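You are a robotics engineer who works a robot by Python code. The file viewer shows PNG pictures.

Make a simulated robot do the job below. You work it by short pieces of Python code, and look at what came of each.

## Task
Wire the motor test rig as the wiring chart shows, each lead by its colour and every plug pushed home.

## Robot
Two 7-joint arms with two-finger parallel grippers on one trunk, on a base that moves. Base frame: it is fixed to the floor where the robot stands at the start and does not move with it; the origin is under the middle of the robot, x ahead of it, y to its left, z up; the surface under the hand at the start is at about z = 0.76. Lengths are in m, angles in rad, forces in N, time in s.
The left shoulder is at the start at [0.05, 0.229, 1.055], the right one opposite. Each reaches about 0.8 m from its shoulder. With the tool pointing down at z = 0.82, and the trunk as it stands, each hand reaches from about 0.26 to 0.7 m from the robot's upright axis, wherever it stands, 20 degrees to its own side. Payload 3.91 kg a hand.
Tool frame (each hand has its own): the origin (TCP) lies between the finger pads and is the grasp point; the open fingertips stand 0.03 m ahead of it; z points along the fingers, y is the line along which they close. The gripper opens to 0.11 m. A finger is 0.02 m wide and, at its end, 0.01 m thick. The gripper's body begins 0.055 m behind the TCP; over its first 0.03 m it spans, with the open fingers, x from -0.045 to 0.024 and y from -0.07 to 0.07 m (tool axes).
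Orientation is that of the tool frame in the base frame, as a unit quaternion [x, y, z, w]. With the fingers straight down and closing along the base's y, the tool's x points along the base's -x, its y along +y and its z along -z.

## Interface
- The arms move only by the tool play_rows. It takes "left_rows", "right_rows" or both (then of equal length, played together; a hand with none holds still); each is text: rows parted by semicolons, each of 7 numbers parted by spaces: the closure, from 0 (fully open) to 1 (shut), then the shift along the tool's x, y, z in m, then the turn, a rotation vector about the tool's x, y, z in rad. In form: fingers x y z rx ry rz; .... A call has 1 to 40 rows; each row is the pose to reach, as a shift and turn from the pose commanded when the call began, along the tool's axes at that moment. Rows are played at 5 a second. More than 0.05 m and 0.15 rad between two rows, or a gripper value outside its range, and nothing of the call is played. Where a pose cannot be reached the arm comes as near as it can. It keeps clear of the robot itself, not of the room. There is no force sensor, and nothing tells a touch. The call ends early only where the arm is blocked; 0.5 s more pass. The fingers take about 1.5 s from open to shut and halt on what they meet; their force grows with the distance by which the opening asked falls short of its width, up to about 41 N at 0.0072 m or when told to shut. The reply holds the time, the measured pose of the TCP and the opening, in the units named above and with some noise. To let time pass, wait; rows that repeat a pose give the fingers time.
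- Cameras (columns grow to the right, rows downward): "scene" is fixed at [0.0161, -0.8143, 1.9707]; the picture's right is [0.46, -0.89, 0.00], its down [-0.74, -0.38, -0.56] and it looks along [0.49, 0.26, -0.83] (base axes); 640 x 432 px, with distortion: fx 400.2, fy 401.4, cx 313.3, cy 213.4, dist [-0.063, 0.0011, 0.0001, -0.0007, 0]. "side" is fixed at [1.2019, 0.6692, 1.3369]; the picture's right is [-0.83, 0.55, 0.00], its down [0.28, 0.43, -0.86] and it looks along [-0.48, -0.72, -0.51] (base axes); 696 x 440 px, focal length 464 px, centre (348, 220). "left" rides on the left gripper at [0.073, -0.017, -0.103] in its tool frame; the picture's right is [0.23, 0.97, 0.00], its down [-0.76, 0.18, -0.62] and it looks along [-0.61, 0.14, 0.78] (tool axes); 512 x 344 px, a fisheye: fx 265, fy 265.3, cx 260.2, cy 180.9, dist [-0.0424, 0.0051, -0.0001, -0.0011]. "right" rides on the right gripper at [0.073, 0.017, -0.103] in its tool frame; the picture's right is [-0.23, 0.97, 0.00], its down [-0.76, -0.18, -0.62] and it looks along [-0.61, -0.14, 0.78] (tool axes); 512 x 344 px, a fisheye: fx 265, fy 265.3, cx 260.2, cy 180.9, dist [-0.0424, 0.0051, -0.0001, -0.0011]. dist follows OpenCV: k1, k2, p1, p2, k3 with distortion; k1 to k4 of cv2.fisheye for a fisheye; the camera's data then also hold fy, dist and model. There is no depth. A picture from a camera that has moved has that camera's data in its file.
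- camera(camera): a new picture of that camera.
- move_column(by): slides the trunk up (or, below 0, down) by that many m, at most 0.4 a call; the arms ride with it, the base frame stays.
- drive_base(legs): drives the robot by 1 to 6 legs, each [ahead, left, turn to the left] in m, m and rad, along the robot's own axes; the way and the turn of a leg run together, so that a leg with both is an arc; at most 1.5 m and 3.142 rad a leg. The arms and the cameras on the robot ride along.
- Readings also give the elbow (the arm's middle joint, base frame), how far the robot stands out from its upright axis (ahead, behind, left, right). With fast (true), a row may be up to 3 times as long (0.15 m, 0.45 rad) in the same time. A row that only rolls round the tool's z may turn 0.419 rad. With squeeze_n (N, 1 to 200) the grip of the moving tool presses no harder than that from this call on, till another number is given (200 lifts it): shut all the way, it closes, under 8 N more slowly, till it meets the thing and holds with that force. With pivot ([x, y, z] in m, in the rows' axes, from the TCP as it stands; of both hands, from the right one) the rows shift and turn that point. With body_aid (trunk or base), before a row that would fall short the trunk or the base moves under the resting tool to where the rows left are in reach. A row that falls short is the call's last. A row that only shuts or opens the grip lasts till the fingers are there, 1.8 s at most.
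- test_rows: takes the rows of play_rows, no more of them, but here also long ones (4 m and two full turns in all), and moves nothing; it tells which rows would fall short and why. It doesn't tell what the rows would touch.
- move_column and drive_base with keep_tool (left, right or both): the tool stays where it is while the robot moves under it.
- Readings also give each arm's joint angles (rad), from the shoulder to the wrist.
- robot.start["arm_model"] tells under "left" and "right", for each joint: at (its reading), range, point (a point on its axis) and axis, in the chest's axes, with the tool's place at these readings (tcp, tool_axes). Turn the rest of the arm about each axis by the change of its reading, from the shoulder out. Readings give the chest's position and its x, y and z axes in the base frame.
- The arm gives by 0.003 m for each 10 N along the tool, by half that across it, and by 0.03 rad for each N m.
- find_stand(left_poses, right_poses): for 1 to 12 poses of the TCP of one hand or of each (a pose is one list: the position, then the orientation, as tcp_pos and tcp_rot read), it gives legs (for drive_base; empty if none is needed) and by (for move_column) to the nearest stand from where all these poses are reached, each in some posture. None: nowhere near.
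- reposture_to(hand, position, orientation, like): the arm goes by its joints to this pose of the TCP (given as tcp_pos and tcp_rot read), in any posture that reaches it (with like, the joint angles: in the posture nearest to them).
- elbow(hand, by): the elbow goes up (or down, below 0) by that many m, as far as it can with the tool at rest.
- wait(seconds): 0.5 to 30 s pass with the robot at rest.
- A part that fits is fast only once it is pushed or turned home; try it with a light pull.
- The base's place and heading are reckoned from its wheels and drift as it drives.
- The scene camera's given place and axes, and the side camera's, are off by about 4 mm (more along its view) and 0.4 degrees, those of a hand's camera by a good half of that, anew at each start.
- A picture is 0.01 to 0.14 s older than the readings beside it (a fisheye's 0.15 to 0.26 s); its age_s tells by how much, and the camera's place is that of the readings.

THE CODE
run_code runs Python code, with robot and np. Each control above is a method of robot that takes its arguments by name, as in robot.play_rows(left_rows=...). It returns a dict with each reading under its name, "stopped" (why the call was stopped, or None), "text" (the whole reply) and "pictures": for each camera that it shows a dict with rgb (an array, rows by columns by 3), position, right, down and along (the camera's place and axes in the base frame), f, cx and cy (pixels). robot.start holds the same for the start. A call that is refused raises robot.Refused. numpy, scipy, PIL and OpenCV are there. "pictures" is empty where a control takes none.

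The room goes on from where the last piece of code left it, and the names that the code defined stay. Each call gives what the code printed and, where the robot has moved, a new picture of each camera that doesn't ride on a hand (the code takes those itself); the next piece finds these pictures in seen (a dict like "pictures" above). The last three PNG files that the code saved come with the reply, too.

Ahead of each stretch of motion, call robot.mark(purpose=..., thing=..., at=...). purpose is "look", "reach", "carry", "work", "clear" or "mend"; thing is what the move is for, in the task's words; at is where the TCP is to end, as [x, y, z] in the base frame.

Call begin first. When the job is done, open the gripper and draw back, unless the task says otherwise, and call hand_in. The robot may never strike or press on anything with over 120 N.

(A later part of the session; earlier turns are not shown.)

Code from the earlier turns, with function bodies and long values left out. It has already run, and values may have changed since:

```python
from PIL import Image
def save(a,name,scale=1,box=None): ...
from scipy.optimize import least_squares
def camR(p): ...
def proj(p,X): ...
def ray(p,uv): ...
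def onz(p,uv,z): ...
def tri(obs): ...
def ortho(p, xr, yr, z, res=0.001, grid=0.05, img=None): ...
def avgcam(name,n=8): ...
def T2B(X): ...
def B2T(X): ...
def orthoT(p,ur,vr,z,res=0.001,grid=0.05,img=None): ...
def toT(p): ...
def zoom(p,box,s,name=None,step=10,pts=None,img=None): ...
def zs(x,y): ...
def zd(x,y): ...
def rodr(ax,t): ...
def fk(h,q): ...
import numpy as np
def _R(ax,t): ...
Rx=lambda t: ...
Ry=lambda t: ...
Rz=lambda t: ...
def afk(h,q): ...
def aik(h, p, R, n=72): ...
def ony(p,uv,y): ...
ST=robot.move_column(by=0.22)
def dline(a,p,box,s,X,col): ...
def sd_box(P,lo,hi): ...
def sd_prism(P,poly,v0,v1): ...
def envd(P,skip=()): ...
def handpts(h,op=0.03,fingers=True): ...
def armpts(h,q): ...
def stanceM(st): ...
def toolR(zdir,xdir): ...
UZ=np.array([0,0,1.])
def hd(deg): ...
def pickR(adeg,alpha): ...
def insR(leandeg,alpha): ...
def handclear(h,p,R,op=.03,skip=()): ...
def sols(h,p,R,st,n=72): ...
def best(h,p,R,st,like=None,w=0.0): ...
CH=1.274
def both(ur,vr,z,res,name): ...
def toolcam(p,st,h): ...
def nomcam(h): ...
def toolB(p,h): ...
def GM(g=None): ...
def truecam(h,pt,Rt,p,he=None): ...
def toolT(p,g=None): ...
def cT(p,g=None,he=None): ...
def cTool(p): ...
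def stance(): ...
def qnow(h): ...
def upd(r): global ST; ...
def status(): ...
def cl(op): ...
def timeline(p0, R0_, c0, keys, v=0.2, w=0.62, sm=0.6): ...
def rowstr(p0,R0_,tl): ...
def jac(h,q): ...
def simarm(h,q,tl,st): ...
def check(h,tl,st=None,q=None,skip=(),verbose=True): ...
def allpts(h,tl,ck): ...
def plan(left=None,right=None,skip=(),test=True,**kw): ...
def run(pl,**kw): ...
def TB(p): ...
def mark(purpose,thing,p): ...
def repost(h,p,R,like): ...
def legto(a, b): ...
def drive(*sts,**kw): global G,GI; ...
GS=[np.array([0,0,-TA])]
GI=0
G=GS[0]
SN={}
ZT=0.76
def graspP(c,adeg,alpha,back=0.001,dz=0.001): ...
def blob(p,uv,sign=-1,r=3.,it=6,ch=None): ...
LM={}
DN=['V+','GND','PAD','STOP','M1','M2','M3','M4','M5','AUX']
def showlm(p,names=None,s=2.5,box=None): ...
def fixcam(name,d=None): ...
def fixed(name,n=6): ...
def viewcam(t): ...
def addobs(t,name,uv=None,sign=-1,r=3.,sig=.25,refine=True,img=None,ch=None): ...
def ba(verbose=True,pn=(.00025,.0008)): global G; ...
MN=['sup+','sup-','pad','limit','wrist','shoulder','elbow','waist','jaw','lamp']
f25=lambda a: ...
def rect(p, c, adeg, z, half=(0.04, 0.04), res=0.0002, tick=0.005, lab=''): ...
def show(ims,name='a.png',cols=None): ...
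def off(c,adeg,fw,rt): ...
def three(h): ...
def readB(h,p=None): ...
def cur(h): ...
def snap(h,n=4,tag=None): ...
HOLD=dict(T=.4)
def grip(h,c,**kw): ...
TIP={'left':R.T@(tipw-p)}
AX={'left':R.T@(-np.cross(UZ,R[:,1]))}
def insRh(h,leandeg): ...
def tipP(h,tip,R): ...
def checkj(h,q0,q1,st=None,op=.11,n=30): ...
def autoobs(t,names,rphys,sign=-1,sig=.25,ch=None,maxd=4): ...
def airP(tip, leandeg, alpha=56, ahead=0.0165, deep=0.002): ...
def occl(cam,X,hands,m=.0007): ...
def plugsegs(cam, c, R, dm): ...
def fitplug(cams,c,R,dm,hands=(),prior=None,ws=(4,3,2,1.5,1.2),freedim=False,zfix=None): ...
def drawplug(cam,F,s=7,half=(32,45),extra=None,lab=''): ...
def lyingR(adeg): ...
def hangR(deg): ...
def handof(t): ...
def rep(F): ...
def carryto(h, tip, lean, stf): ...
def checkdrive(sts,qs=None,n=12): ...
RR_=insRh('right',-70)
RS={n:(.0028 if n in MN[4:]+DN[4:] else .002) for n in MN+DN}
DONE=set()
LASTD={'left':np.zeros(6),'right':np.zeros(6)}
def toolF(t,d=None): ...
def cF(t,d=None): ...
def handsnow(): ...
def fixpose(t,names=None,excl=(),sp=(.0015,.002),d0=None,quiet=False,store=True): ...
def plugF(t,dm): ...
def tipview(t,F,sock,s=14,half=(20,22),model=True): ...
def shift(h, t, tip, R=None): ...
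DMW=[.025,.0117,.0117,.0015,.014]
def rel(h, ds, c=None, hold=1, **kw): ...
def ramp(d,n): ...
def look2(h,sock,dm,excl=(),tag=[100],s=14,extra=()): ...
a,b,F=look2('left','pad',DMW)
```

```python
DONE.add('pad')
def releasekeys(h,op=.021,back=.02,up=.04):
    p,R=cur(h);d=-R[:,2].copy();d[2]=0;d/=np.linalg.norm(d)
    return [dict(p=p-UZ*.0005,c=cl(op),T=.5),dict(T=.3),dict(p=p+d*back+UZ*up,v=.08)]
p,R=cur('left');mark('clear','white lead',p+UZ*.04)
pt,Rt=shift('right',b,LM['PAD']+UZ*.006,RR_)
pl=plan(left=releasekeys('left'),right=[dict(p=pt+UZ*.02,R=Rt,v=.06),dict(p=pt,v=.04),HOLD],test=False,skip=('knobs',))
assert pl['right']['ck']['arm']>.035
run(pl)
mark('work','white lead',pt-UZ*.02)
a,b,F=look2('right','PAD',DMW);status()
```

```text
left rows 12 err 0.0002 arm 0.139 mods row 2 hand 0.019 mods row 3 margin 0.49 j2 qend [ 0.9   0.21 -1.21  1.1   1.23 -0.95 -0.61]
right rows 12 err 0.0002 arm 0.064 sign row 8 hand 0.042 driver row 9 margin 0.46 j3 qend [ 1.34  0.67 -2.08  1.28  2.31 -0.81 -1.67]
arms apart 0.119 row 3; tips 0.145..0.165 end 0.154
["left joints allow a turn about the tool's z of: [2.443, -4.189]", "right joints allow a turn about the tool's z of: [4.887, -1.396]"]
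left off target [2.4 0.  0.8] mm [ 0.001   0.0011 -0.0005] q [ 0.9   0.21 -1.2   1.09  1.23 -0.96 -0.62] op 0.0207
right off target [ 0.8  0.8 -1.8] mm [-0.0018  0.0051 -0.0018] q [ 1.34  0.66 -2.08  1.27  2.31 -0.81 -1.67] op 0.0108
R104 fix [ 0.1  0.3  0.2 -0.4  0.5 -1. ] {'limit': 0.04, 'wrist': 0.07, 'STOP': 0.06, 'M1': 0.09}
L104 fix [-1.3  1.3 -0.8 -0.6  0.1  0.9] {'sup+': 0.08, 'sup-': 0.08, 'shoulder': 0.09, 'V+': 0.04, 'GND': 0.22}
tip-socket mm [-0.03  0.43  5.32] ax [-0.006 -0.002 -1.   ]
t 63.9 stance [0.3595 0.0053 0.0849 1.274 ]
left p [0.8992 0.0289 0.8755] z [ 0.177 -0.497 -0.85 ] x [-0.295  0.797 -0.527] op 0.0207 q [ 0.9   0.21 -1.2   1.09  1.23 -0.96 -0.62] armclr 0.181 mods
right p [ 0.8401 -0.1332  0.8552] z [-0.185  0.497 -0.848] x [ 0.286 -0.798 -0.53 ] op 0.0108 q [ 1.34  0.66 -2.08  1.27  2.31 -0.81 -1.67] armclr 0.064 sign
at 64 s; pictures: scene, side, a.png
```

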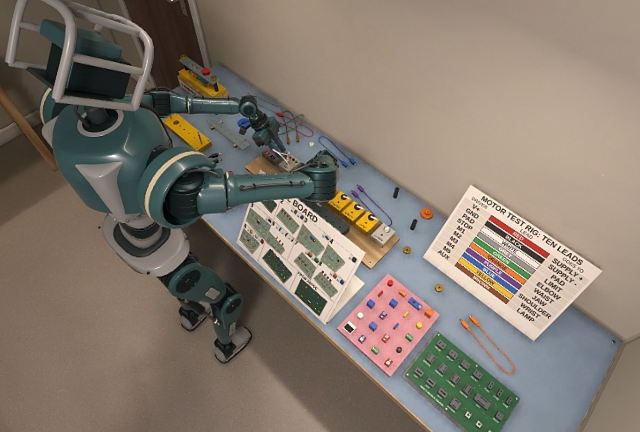

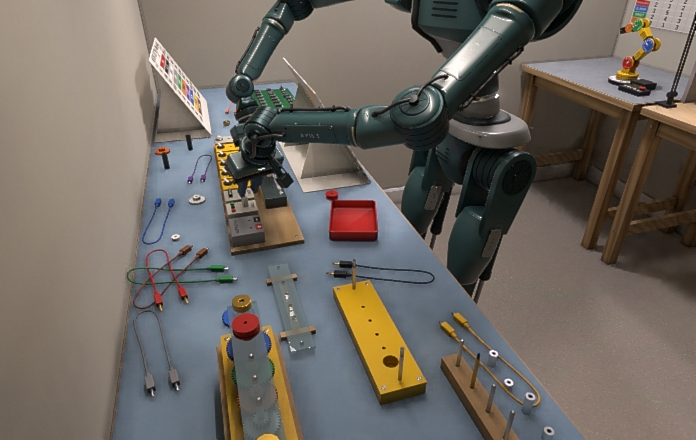

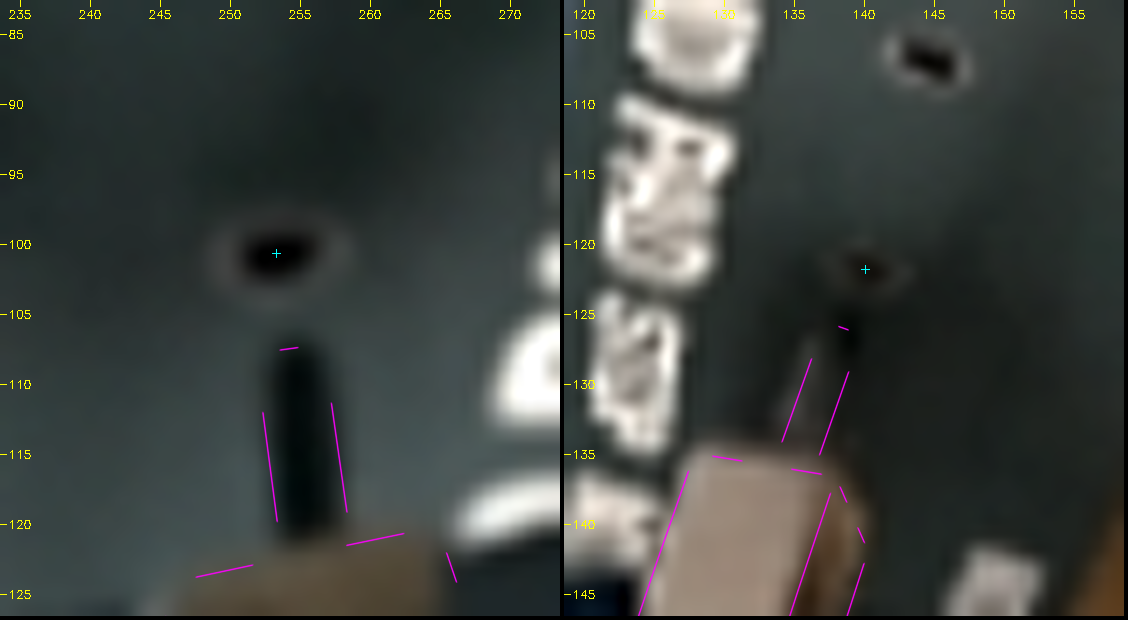

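```python
def refine(a,b,sock,dm,rot=.015,s=14,apply=True,ws=(2.5,1.8,1.3)):
    h=SN[a]['h'];F0=plugF(a,dm);hs=[(*toolF(t),SN[t]['op']) for t in(a,b)]
    F=fitplug([cF(a),cF(b)],F0['c'],F0['R'],dm,hs,prior=[.002,.002,.002,rot,.004,.03],ws=ws)
    print('shift',((F['tip']-F0['tip'])*1e3).round(2),'sd',(F['sd'][:3]*1e3).round(2),'rms %.2f'%F['rms'],'n',[sum(m[0]==i for m in F['M']) for i in(0,1)],'tip-socket',((F['tip']-LM[sock])*1e3).round(2),'ax',F['ax'].round(3))
    if apply:
        p,R=toolF(a);TIP[h]=R.T@(F['tip']-p);AX[h]=R.T@F['ax'];print('TIP',TIP[h],AX[h])
    show([tipview(a,F,sock,s,(20,26)),tipview(b,F,sock,s,(20,26))]);return F
def nudge(a,b,sock,dm,da,db):
    h=SN[a]['h'];F0=plugF(a,dm);X=F0['tip']-F0['ax']*.01
    Y,e=tri([(cF(a),proj(cF(a),X)+da),(cF(b),proj(cF(b),X)+db)]);p,R=toolF(a);TIP[h]=TIP[h]+R.T@(Y-X)
    F=plugF(a,dm);print('shift',((Y-X)*1e3).round(2),e,'tip-socket',((F['tip']-LM[sock])*1e3).round(2));return F
F=refine(a,b,'PAD',DMW)
```

```text
shift [-0.3   0.42 -0.55] sd [0.1  0.24 0.12] rms 0.22 n [7, 16] tip-socket [-0.33  0.85  4.76] ax [-0.011  0.01  -1.   ]
TIP [0.0106 0.0001 0.0504] [0.5185 0.0009 0.8551]
at 64 s; pictures: a.png
```

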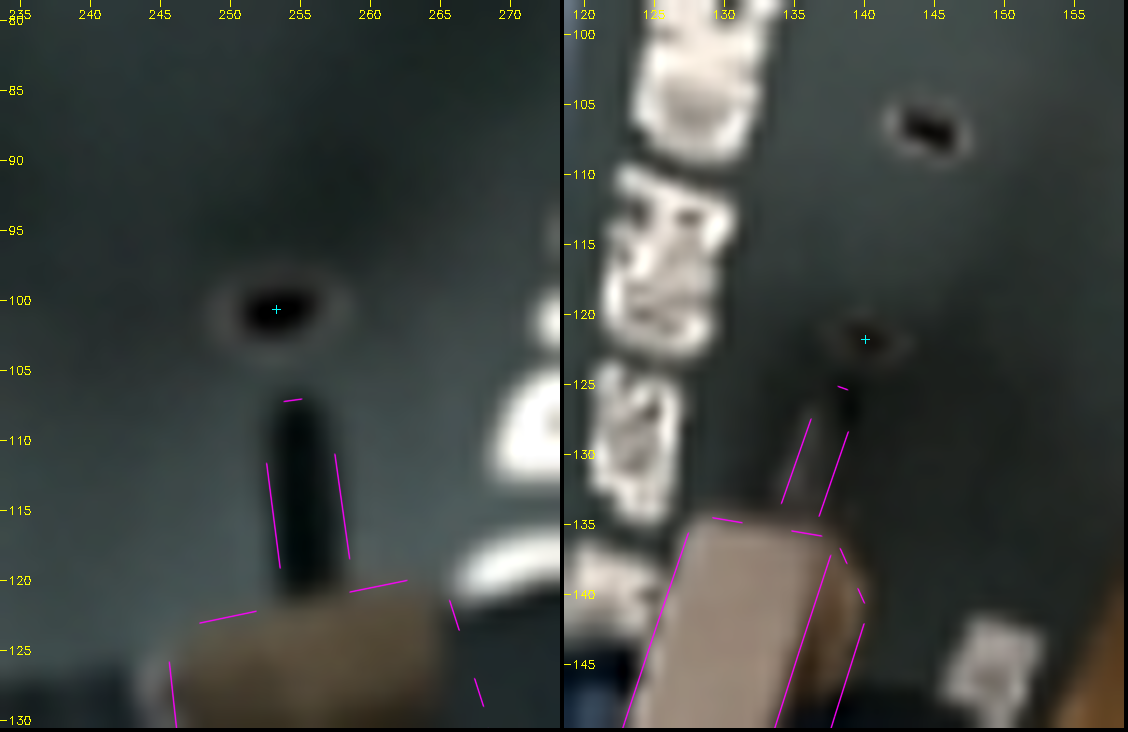

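```python
def enter(h,F,sock,depth=.005):
    e=LM[sock]-F['tip'];H=-e[2];lat=e*[1,1,0]
    ds=[lat*.6-UZ*(H-.002)*.4,lat-UZ*(H-.002),lat-UZ*(H-.0005),lat-UZ*(H+depth*.45),lat-UZ*(H+depth)]
    return rel(h,ds,hold=2)
enter('right',F,'PAD')
a,b,F=look2('right','PAD',DMW)
```

```text
right moved [ 0.4 -2.  -7.6] asked [ 0.3 -0.8 -9.8] op 0.0108 t 65.4
R105 fix [ 0.2  0.5 -0.2 -0.3  0.3 -0.5] {'limit': 0.03, 'wrist': 0.04, 'STOP': 0.04, 'M1': 0.05}
L105 fix [-1.3  1.1 -0.6 -0.4 -0.4  0.6] {'sup+': 0.06, 'sup-': 0.07, 'shoulder': 0.27, 'V+': 0.02, 'GND': 0.38}
tip-socket mm [ 0.15 -0.83 -3.18] ax [-0.011  0.012 -1.   ]
at 65 s; pictures: scene, side, a.png
```

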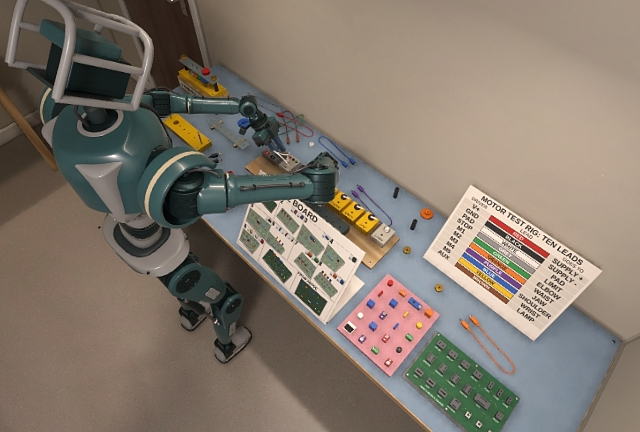

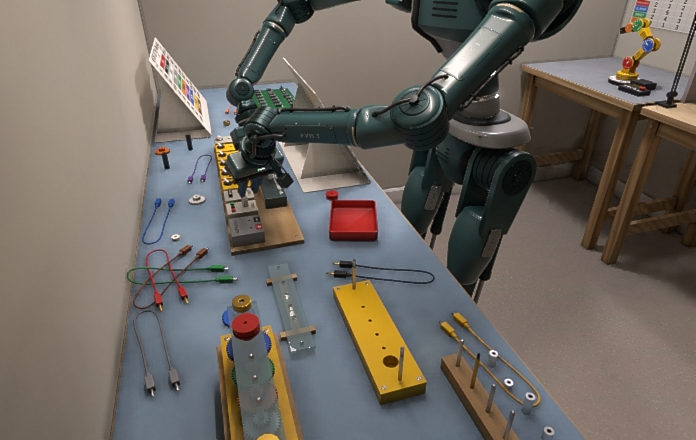

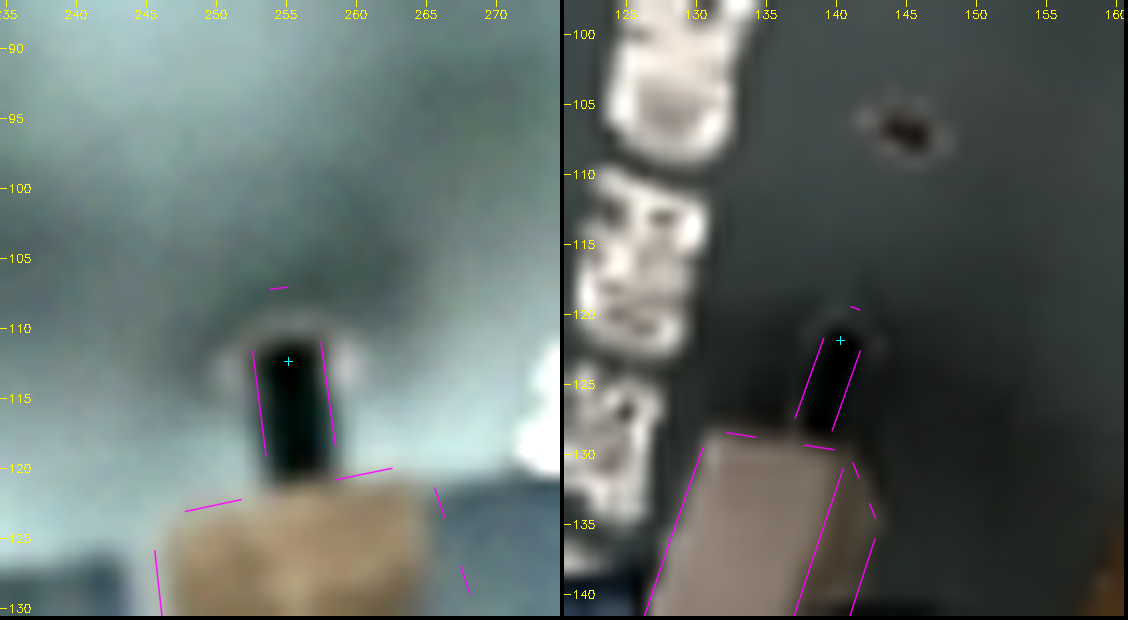

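```python
rel('right',ramp([0,.0005,-.014],5),hold=2)
a,b,F=look2('right','PAD',DMW);im1=np.array(Image.open('a.png'))
if (F['tip']-LM['PAD'])[2]<-.0133:
    rel('right',ramp([0,0,.0065],3),hold=2)
    a,b,F=look2('right','PAD',DMW)
```

```text
right moved [  1.3  -0.  -11.7] asked [  0.    0.5 -14. ] op 0.0108 t 66.9
R106 fix [-1.   0.6  1.2  0.4 -0.5 -1.4] {'limit': 0.02, 'wrist': 0.1, 'shoulder': 0.06, 'STOP': 0.11, 'M1': 0.09}
L106 fix [-1.2  1.  -0.6 -0.2 -0.1 -0. ] {'sup+': 0.06, 'sup-': 0.07, 'shoulder': 0.17, 'V+': 0.01, 'GND': 0.47}
tip-socket mm [  0.08  -0.66 -13.43] ax [-0.014  0.015 -1.   ]
right moved [-0.2  0.4  0.1] asked [0.  0.  6.5] op 0.0108 t 68.0
R107 fix [-1.   0.6  1.2 -1.   0.2 -0.1] {'limit': 0.05, 'wrist': 0.07, 'shoulder': 0.08, 'STOP': 0.12, 'M1': 0.14}
L107 fix [-0.1  1.  -0.   0.1 -0.4  0. ] {'sup+': 0.04, 'sup-': 0.06, 'shoulder': 0.08, 'V+': 0.06, 'GND': 0.19}
tip-socket mm [  0.11  -0.69 -13.53] ax [-0.009  0.008 -1.   ]
at 68 s; pictures: scene, side, a.png
```

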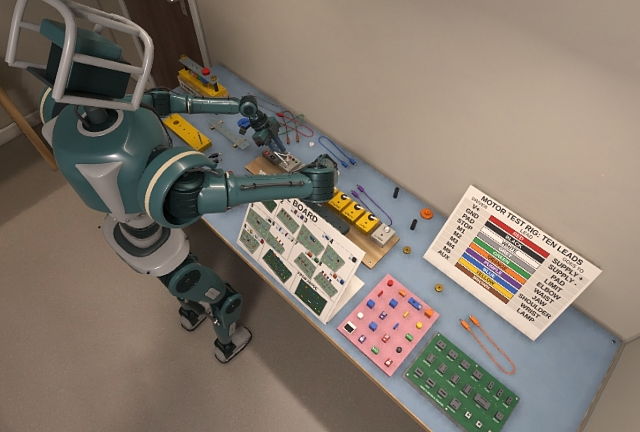

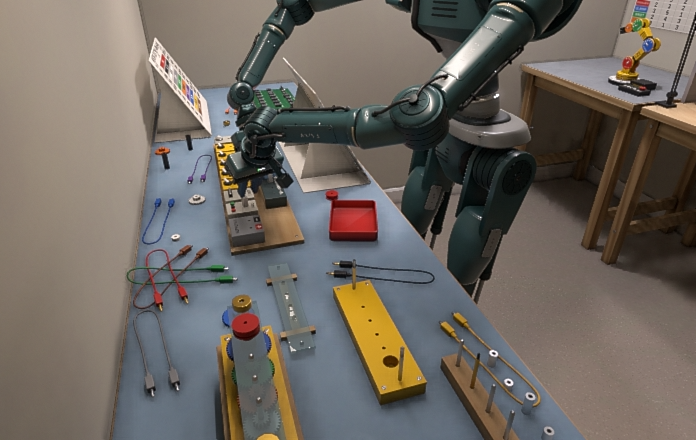

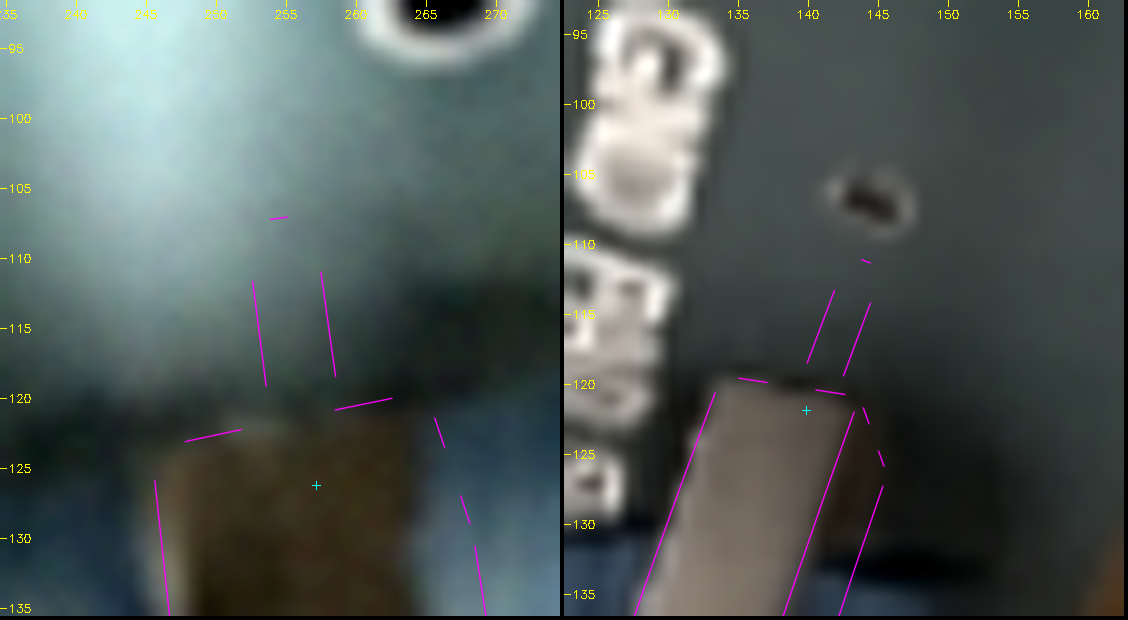

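```python
DONE.add('PAD')
pL,RL=cur('left');pR,RR=cur('right')
pl=plan(left=[dict(T=.8),dict(p=np.array([.88,.10,1.02]),v=.15),HOLD],right=releasekeys('right')+[dict(p=np.array([.87,-.24,1.04]),v=.15),HOLD],test=False,skip=('knobs',))
mark('clear','white lead',[.87,-.24,1.04])
run(pl)
snap('left',4,'L12');snap('right',4,'R12')
show([zoom(SN['L12'],(0,0,512,240),2.5,None,50),zoom(SN['R12'],(0,0,512,240),2.5,None,50)],'a.png',1)
D=fixed('side',3);S=fixed('scene',3);show([zoom(D,(180,70,330,260),4.5,None,20),zoom(S,(230,90,380,250),5.3,None,20)],'b.png')
```

```text
left rows 19 err 0.0001 arm 0.180 mods row 0 hand 0.059 mods row 0 margin 0.61 j2 qend [ 1.04  0.51 -1.1   1.54  1.34 -1.23 -0.44]
right rows 19 err 0.0002 arm 0.052 sign row 2 hand 0.020 driver row 3 margin 0.47 j3 qend [ 1.75  0.96 -2.08  1.39  2.34 -1.23 -1.65]
arms apart 0.136 row 3; tips 0.159..0.316 end 0.316
["left joints allow a turn about the tool's z of: [2.443, -4.014]", "right joints allow a turn about the tool's z of: [4.712, -1.396]"]
left off target [ 1.1 -0.1  0.2] mm [ 0.0006  0.0007 -0.0005] q [ 1.05  0.51 -1.1   1.53  1.34 -1.23 -0.45] op 0.0207
right off target [-1.   2.4  3.1] mm [-0.0029 -0.001   0.0015] q [ 1.73  0.96 -2.05  1.4   2.31 -1.23 -1.64] op 0.0212
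at 72 s; pictures: scene, side, a.png, b.png
```

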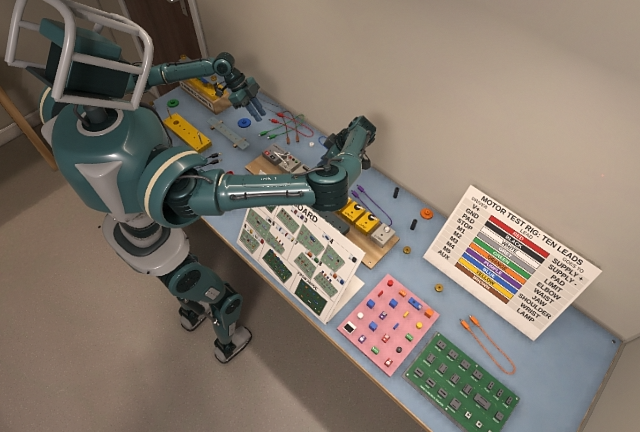

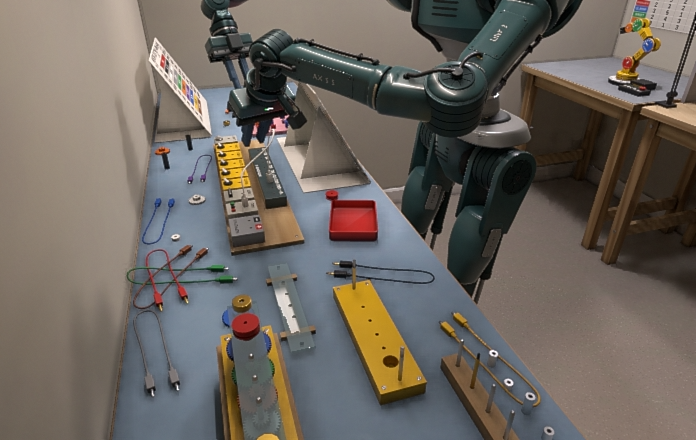

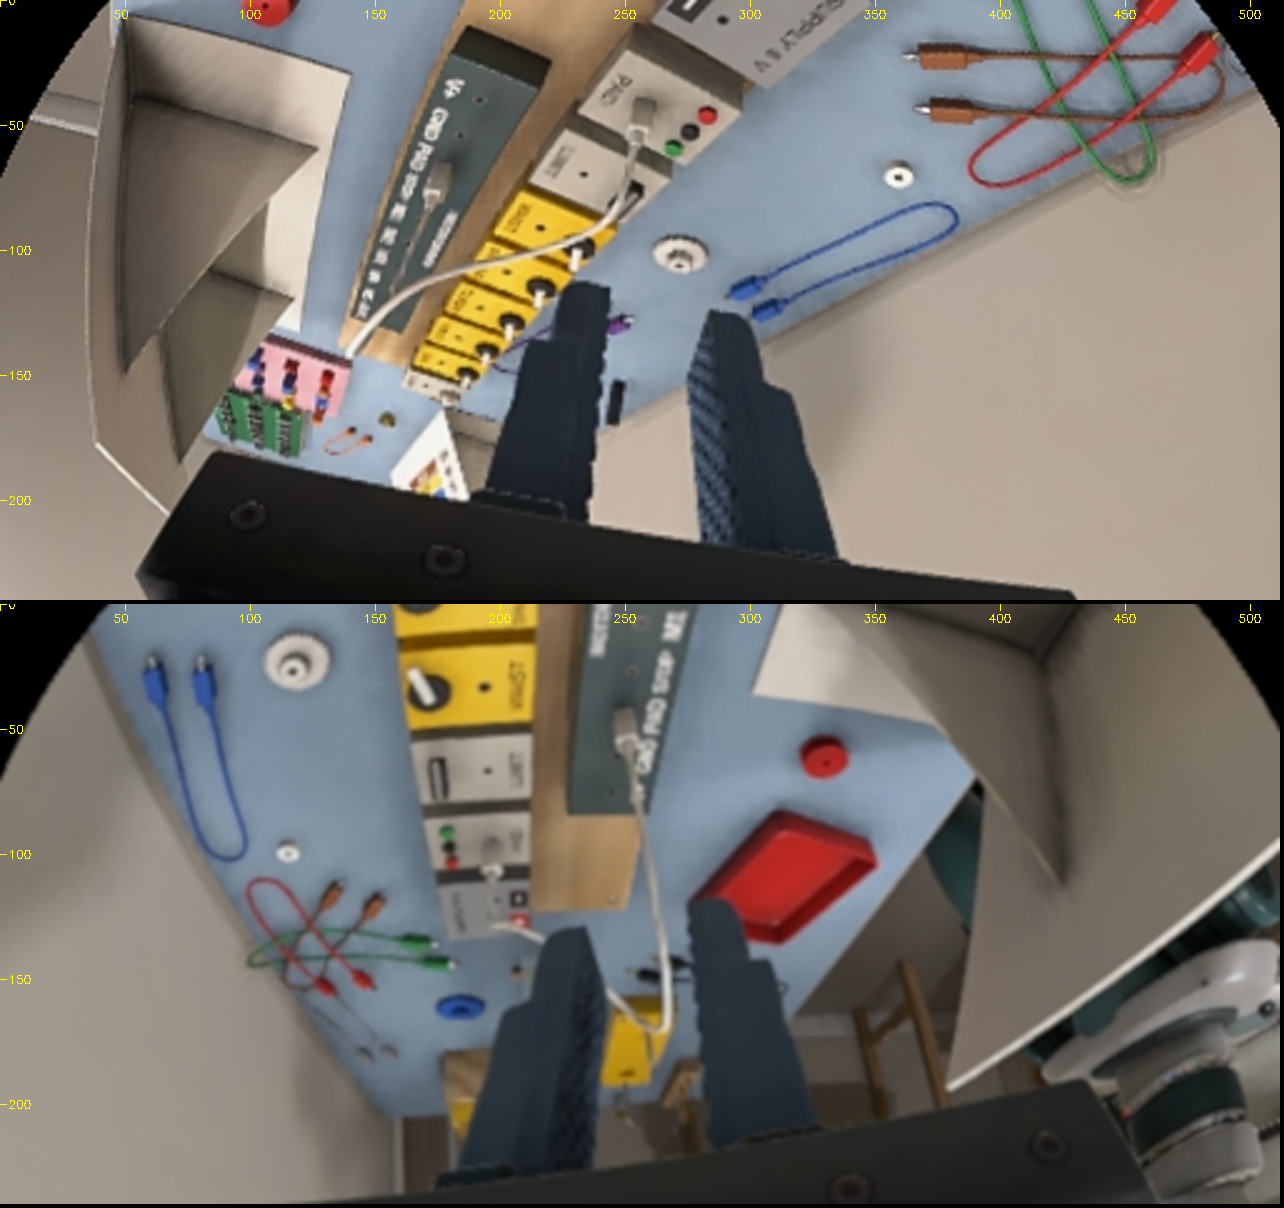

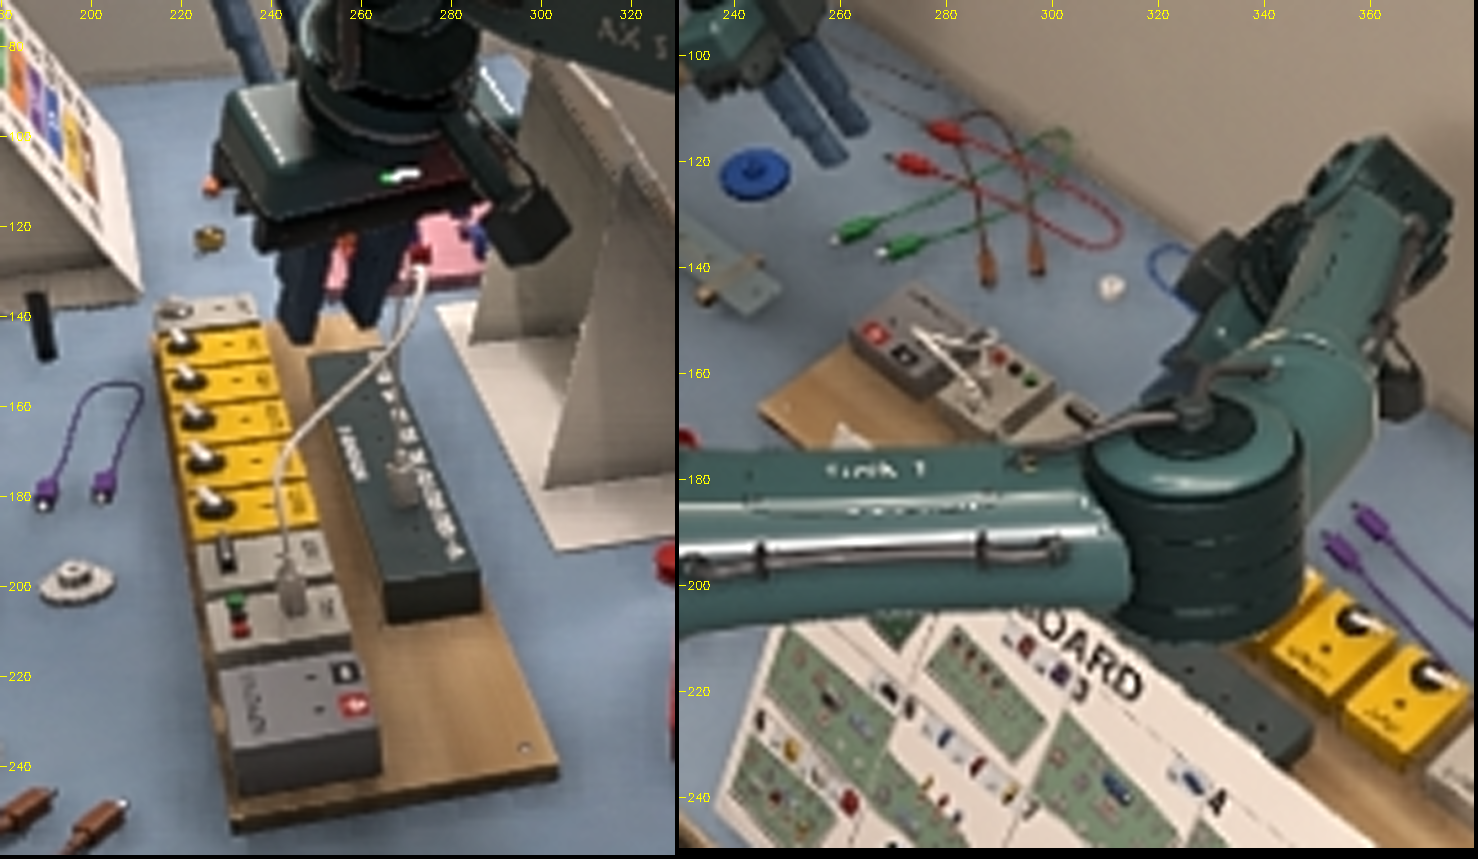

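```python
fixpose('L12');fixpose('R12')
print('apex',tri([(D,(274,126)),(cF('R12'),(266,170))]))
show([ortho(cT('R1b'),(.93,1.08),(-.53,-.23),.762,.0004,.02),ortho(fixed('side',3),(.93,1.08),(-.53,-.23),.762,.0004,.02)],'a.png',1)
def cordP(c,adeg,beta,dz=0.0):
    R=pickR(adeg,beta);k=np.array([c[0],c[1],ZT+dz])-hd(adeg)*0.0
    return k-R@np.array([-.01 if beta>=25 else -.01*beta/25,0,.03])+UZ*(0 if beta>=25 else .01*(1-beta/25)*np.sin(np.radians(beta))),R
for be in(12,16,20,24):
    p,R=cordP([.995,-.466],0,be)
    for st in((.365,-.31,0,CH),(.36,-.27,0,CH),(.36,-.27,.1,CH)):
        Q,m,c=sols('right',p,R,st);ok=(m>.1)
        print(be,st[:3],handclear('right',p,R,.016,('table',))[:2],None if not ok.any() else (Q[ok][c[ok].argmax()].round(2),c[ok].max().round(3)))
```

```text
L12 fix [-0.9  0.4 -0.3 -0.  -0.4  0.2] {'limit': 0.03, 'wrist': 0.23, 'shoulder': 0.21, 'V+': 0.28, 'GND': 0.26, 'M1': 0.35, 'M2': 0.39}
R12 fix [-0.1 -0.5 -0.3 -0.2  0.1 -0.1] {'limit': 0.06, 'wrist': 0.02, 'V+': 0.18, 'GND': 0.2}
apex (array([ 0.8208, -0.0596,  0.9689]), [array([-0.95,  0.57]), array([1.98, 0.71])])
12 (0.365, -0.31, 0) (np.float64(0.012354111216164483), 'knobs') None
12 (0.36, -0.27, 0) (np.float64(0.012354111216164483), 'knobs') None
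12 (0.36, -0.27, 0.1) (np.float64(0.012354111216164483), 'knobs') (array([ 1.24,  0.21, -2.4 ,  0.51,  2.18, -0.68, -2.8 ]), np.float64(0.051))
16 (0.365, -0.31, 0) (np.float64(0.008955129115204692), 'knobs') (array([ 1.16, -0.03, -2.46,  0.29,  2.23, -0.68, -2.8 ]), np.float64(0.026))
16 (0.36, -0.27, 0) (np.float64(0.008955129115204692), 'knobs') (array([ 1.15,  0.03, -2.41,  0.25, -0.88,  0.69,  0.22]), np.float64(0.021))
16 (0.36, -0.27, 0.1) (np.float64(0.008955129115204692), 'knobs') (array([ 1.28,  0.26, -2.41,  0.66,  2.02, -0.56, -2.63]), np.float64(0.06))
20 (0.365, -0.31, 0) (np.float64(0.00515686986329645), 'knobs') (array([ 1.23, -0.29,  2.45,  0.52,  0.84,  0.5 , -0.12]), np.float64(0.036))
20 (0.36, -0.27, 0) (np.float64(0.00515686986329645), 'knobs') (array([ 1.23,  0.11, -2.43,  0.5 ,  2.06, -0.54, -2.7 ]), np.float64(0.035))
20 (0.36, -0.27, 0.1) (np.float64(0.00515686986329645), 'knobs') (array([ 1.3 ,  0.3 , -2.42,  0.76,  1.83, -0.47, -2.44]), np.float64(0.061))
24 (0.365, -0.31, 0) (np.float64(0.0009778381977152487), 'knobs') (array([ 1.25,  0.09, -2.39,  0.64,  1.71, -0.48, -2.34]), np.float64(0.039))
24 (0.36, -0.27, 0) (np.float64(0.0009778381977152487), 'knobs') (array([ 1.26,  0.15, -2.43,  0.63,  1.85, -0.44, -2.48]), np.float64(0.038))
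24 (0.36, -0.27, 0.1) (np.float64(0.0009778381977152487), 'knobs') (array([ 1.31,  0.32, -2.42,  0.84,  1.58, -0.4 , -2.2 ]), np.float64(0.06))
at 72 s; pictures: a.png
```

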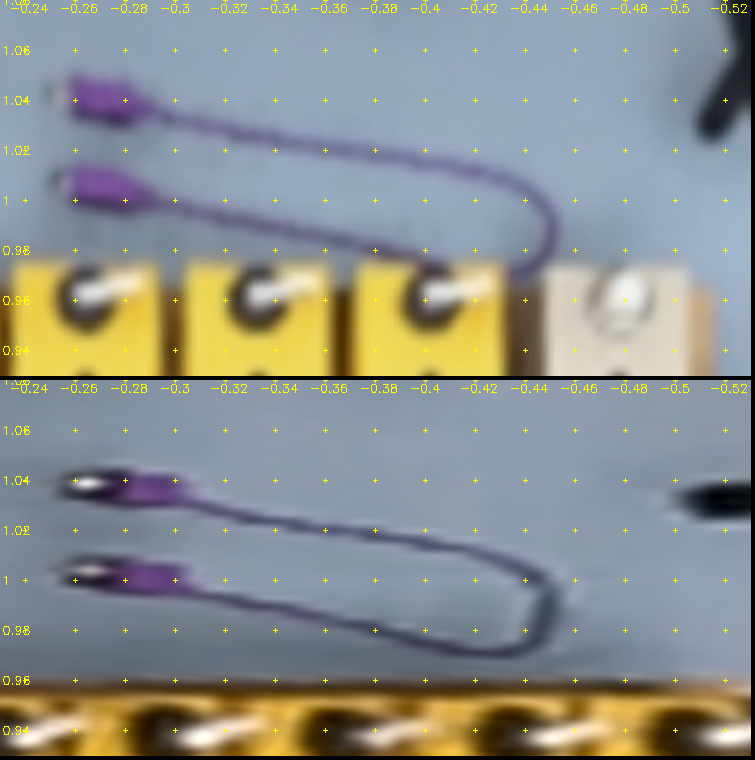

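```python
def atst(p,R,stf):
    Ra,ta=stanceM(stance());Rb,tb=stanceM(stf);tb[2]=ta[2]
    return dict(p=Ra@Rb.T@(np.asarray(p)-tb)+ta,R=Ra@Rb.T@R)
def reloc(tags,names=None,wide=6.):
    global G
    g=G.copy();ob=[]
    for it in range(3):
        ob=[]
        for t in tags:
            p=SN[t];c=cT(p,g);hands=[(*toolT(p,g),p['op'])]
            for n in (names or MN+DN):
                if n in DONE: continue
                X=LM[n];u=proj(c,X);rr=RS.get(n,.003)
                if not(12<u[0]<500 and 10<u[1]<250) or np.hypot(u[0]-260,u[1]-181)>258 or occl(c,X+np.array([[0,0,0],[1,0,0],[-1,0,0],[0,1,0],[0,-1,0]])*(rr+.004),hands).any(): continue
                e=np.linalg.norm(proj(c,X+np.array([[rr,0,0],[0,rr,0]]))-u,axis=1)
                if e.min()<.7: continue
                b,pk=blob(c,u,-1,e.max()+(3.5,2,1.4)[it])
                if b is None or pk<9 or np.linalg.norm(b-u)>(wide,3,2)[it]: continue
                ob.append((t,n,b))
        if not ob: print('reloc: nothing');return
        def f(x):
            r=np.array([proj(cT(SN[t],x),LM[n])-b for t,n,b in ob])/.5;r=r/(1+(np.linalg.norm(r,axis=1,keepdims=True)/2)**2)**.35
            s0=np.array(ST['chest position']);d=(Rz(x[2])@s0-Rz(G[2])@s0)[:2]+x[:2]-G[:2]
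            return np.r_[r.ravel(),d/.006,(x[2]-G[2])/.006]
        g=least_squares(f,g,x_scale=.001).x
    s0=np.array(stance());GS[GI]=g;G=GS[GI];LASTD['left']=np.zeros(6);LASTD['right']=np.zeros(6)
    print('reloc moved',((np.array(stance())-s0)*1e3).round(1)[:3],'n',len(ob),'res',np.round([np.linalg.norm(proj(cT(t),LM[n])-b) for t,n,b in ob],1))
ST2=(.355,-.29,.085,CH)
pc,Rc=cordP([.990,-.450],-10,18)
kR=atst(pc+UZ*.30-hd(0)*.03,Rc,ST2);kL=atst(tipP('left',[.85,-.12,1.11],insR(90,58)),insR(90,58),ST2)
pl=plan(left=[dict(c=cl(.036),**kL)],right=[dict(c=cl(.018),**kR)],test=False)
checkdrive([ST2],{h:pl[h]['ck']['Q'][-1] for h in pl})
check('right',timeline(pc+UZ*.30-hd(0)*.03,Rc,cl(.018),[dict(p=pc+UZ*.08),dict(p=pc)]),ST2,pl['right']['ck']['Q'][-1],skip=('table',));
```

```text
left rows 14 err 0.0001 arm 0.246 post1 row 0 hand 0.206 knobs row 0 margin 0.40 j6 qend [ 1.25  0.68 -0.95  1.52  1.73 -1.61 -0.86]
right rows 14 err 0.0002 arm 0.185 sign row 0 hand 0.120 sign row 0 margin 0.43 j3 qend [ 1.93  0.56 -2.14  1.46  1.63 -1.1  -2.01]
arms apart 0.266 row 13; tips 0.315..0.391 end 0.362
drive worst (0.135, 'thigh+0.06', np.float64(0.0))
right rows 11 err 0.0002 arm 0.040 sign row 10 hand 0.005 knobs row 10 margin 0.36 j3 qend [ 1.2   0.2  -2.15  0.62  1.6  -0.68 -2.26]
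at 72 s; pictures: none, as the robot has not moved
```

```python
mark('reach','purple lead',pc)
run(pl);drive(ST2)
r=upd(robot.elbow(hand='right',by=0.04));print(qnow('right'))
snap('left',4,'L13');snap('right',4,'R13');reloc(['L13','R13']);status()
show([showlm(cT('L13'),MN+DN),showlm(cT('R13'),MN+DN)],'a.png',1)
```

```text
["left joints allow a turn about the tool's z of: [2.094, -3.84]", "right joints allow a turn about the tool's z of: [5.061, -0.873]"]
left off target [-2.5  2.7  2.8] mm [-0.0001 -0.0062 -0.0006] q [ 1.26  0.69 -0.94  1.53  1.74 -1.61 -0.86] op 0.0359
right off target [ 0.3 -0.7 -0.2] mm [ 0.0053 -0.0006  0.0057] q [ 1.94  0.56 -2.16  1.46  1.65 -1.08 -2.02] op 0.0182
legs [[-0.029, -0.295, 0.0]] now [ 0.3566 -0.2909  0.0819  1.274 ]
[ 2.094  0.442 -2.438  1.463  1.871 -0.902 -2.061]
reloc moved [-0.4  1.1 -4.5] n 10 res [0.3 0.1 0.1 0.1 0.5 0.2 0.3 0.2 0.3 0.8]
t 79.6 stance [ 0.3559 -0.2901  0.0774  1.2736]
left p [ 0.8496 -0.0998  1.1573] z [ 0.002 -0.53  -0.848] x [ 0.009  0.848 -0.53 ] op 0.0359 q [ 1.26  0.69 -0.94  1.53  1.74 -1.61 -0.86] armclr 0.245 sign
right p [ 0.9562 -0.4546  1.0921] z [ 0.306 -0.048 -0.951] x [ 0.936 -0.168  0.31 ] op 0.0182 q [ 2.09  0.44 -2.44  1.46  1.87 -0.9  -2.06] armclr 0.223 wall
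at 80 s; pictures: scene, side, a.png
```

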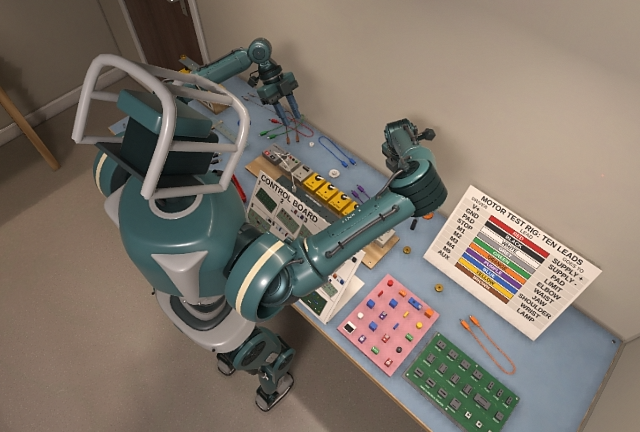

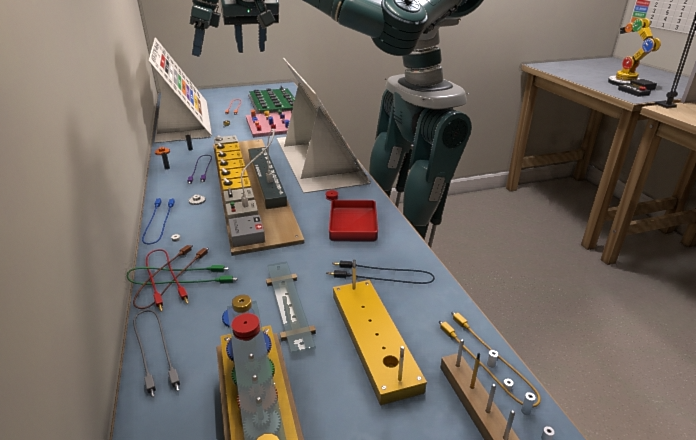

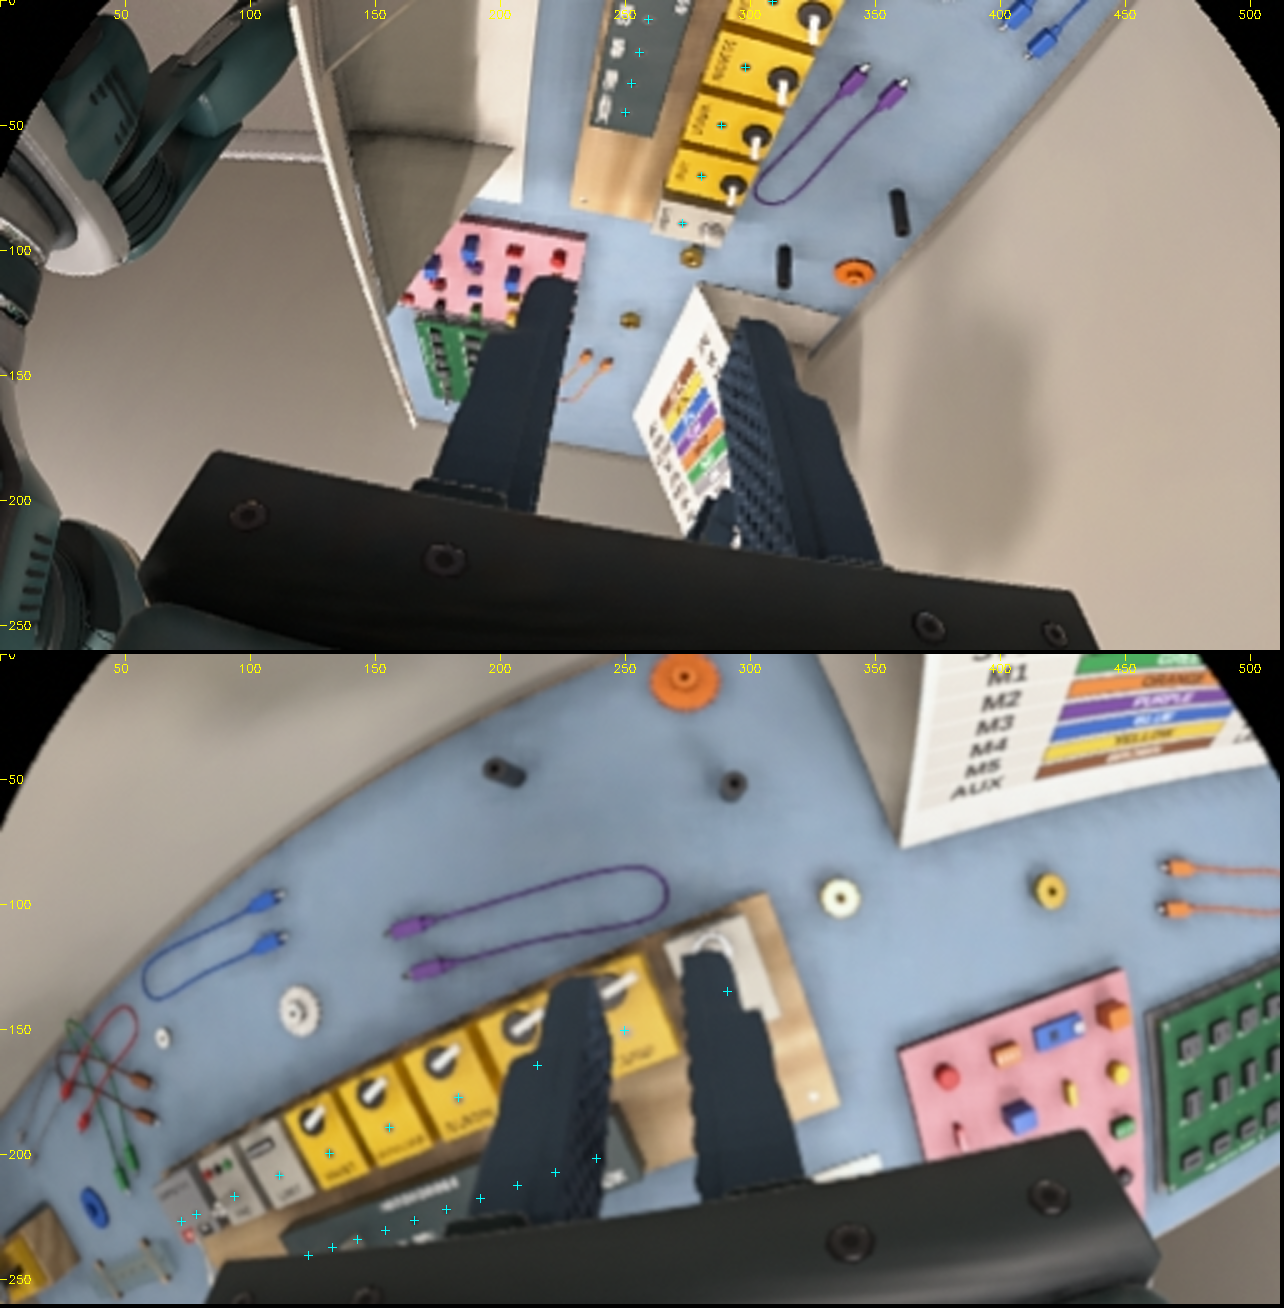

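```python
pc,Rc=cordP([.990,-.450],-10,16)
pl=plan(right=[dict(p=pc+UZ*.05,R=Rc,v=.18),HOLD],test=True,skip=('table',))
assert pl['right']['ck']['arm']>.05
run(pl);snap('right',5,'R14');fixpose('R14');fixpose('R13');fixpose('L13');status()
show([zoom(cF('R14'),(0,0,512,240),2.5,None,50)],'a.png')
show([rect(cF(t),[.990,-.45],0,.762,(.07,.07),.0003,lab=t) for t in('R13','R14','L13')],'b.png')
```

```text
right rows 13 err 0.0003 arm 0.097 sign row 9 hand 0.022 knobs row 10 margin 0.09 j3 qend [ 1.42  0.21 -2.42  0.82  1.85 -0.66 -2.22]
arms apart 0.271 row 1; tips 0.368..0.486 end 0.486
test: every row is in reach
["right joints allow a turn about the tool's z of: [5.236, -0.698]"]
right off target [0.3 0.1 1.5] mm [ 0.0026 -0.003   0.0002] q [ 1.32  0.29 -2.11  0.81  1.56 -0.78 -2.2 ] op 0.0182
R14 fix [0. 0. 0. 0. 0. 0.] {}
R13 fix [ 0.8  0.5 -0.6 -0.1 -0.3  0.6] {'wrist': 0.19, 'shoulder': 0.11, 'elbow': 0.27, 'M1': 0.32, 'M2': 0.1, 'AUX': 1.51}
L13 fix [-0.4  0.2  0.2 -0.1  0.   0.3] {'elbow': 0.1, 'waist': 0.12, 'jaw': 0.23, 'M4': 0.33, 'M5': 0.1, 'AUX': 0.23}
t 82.3 stance [ 0.3548 -0.2905  0.0774  1.2762]
left p [ 0.8497 -0.1001  1.1572] z [ 0.002 -0.529 -0.848] x [ 0.008  0.848 -0.529] op 0.0359 q [ 1.25  0.7  -0.95  1.53  1.73 -1.61 -0.86] armclr 0.246 sign
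right p [ 0.9882 -0.4495  0.8431] z [ 0.274 -0.045 -0.961] x [ 0.946 -0.167  0.278] op 0.0182 q [ 1.32  0.29 -2.11  0.81  1.56 -0.78 -2.2 ] armclr 0.080 sign
at 82 s; pictures: scene, side, a.png, b.png
```

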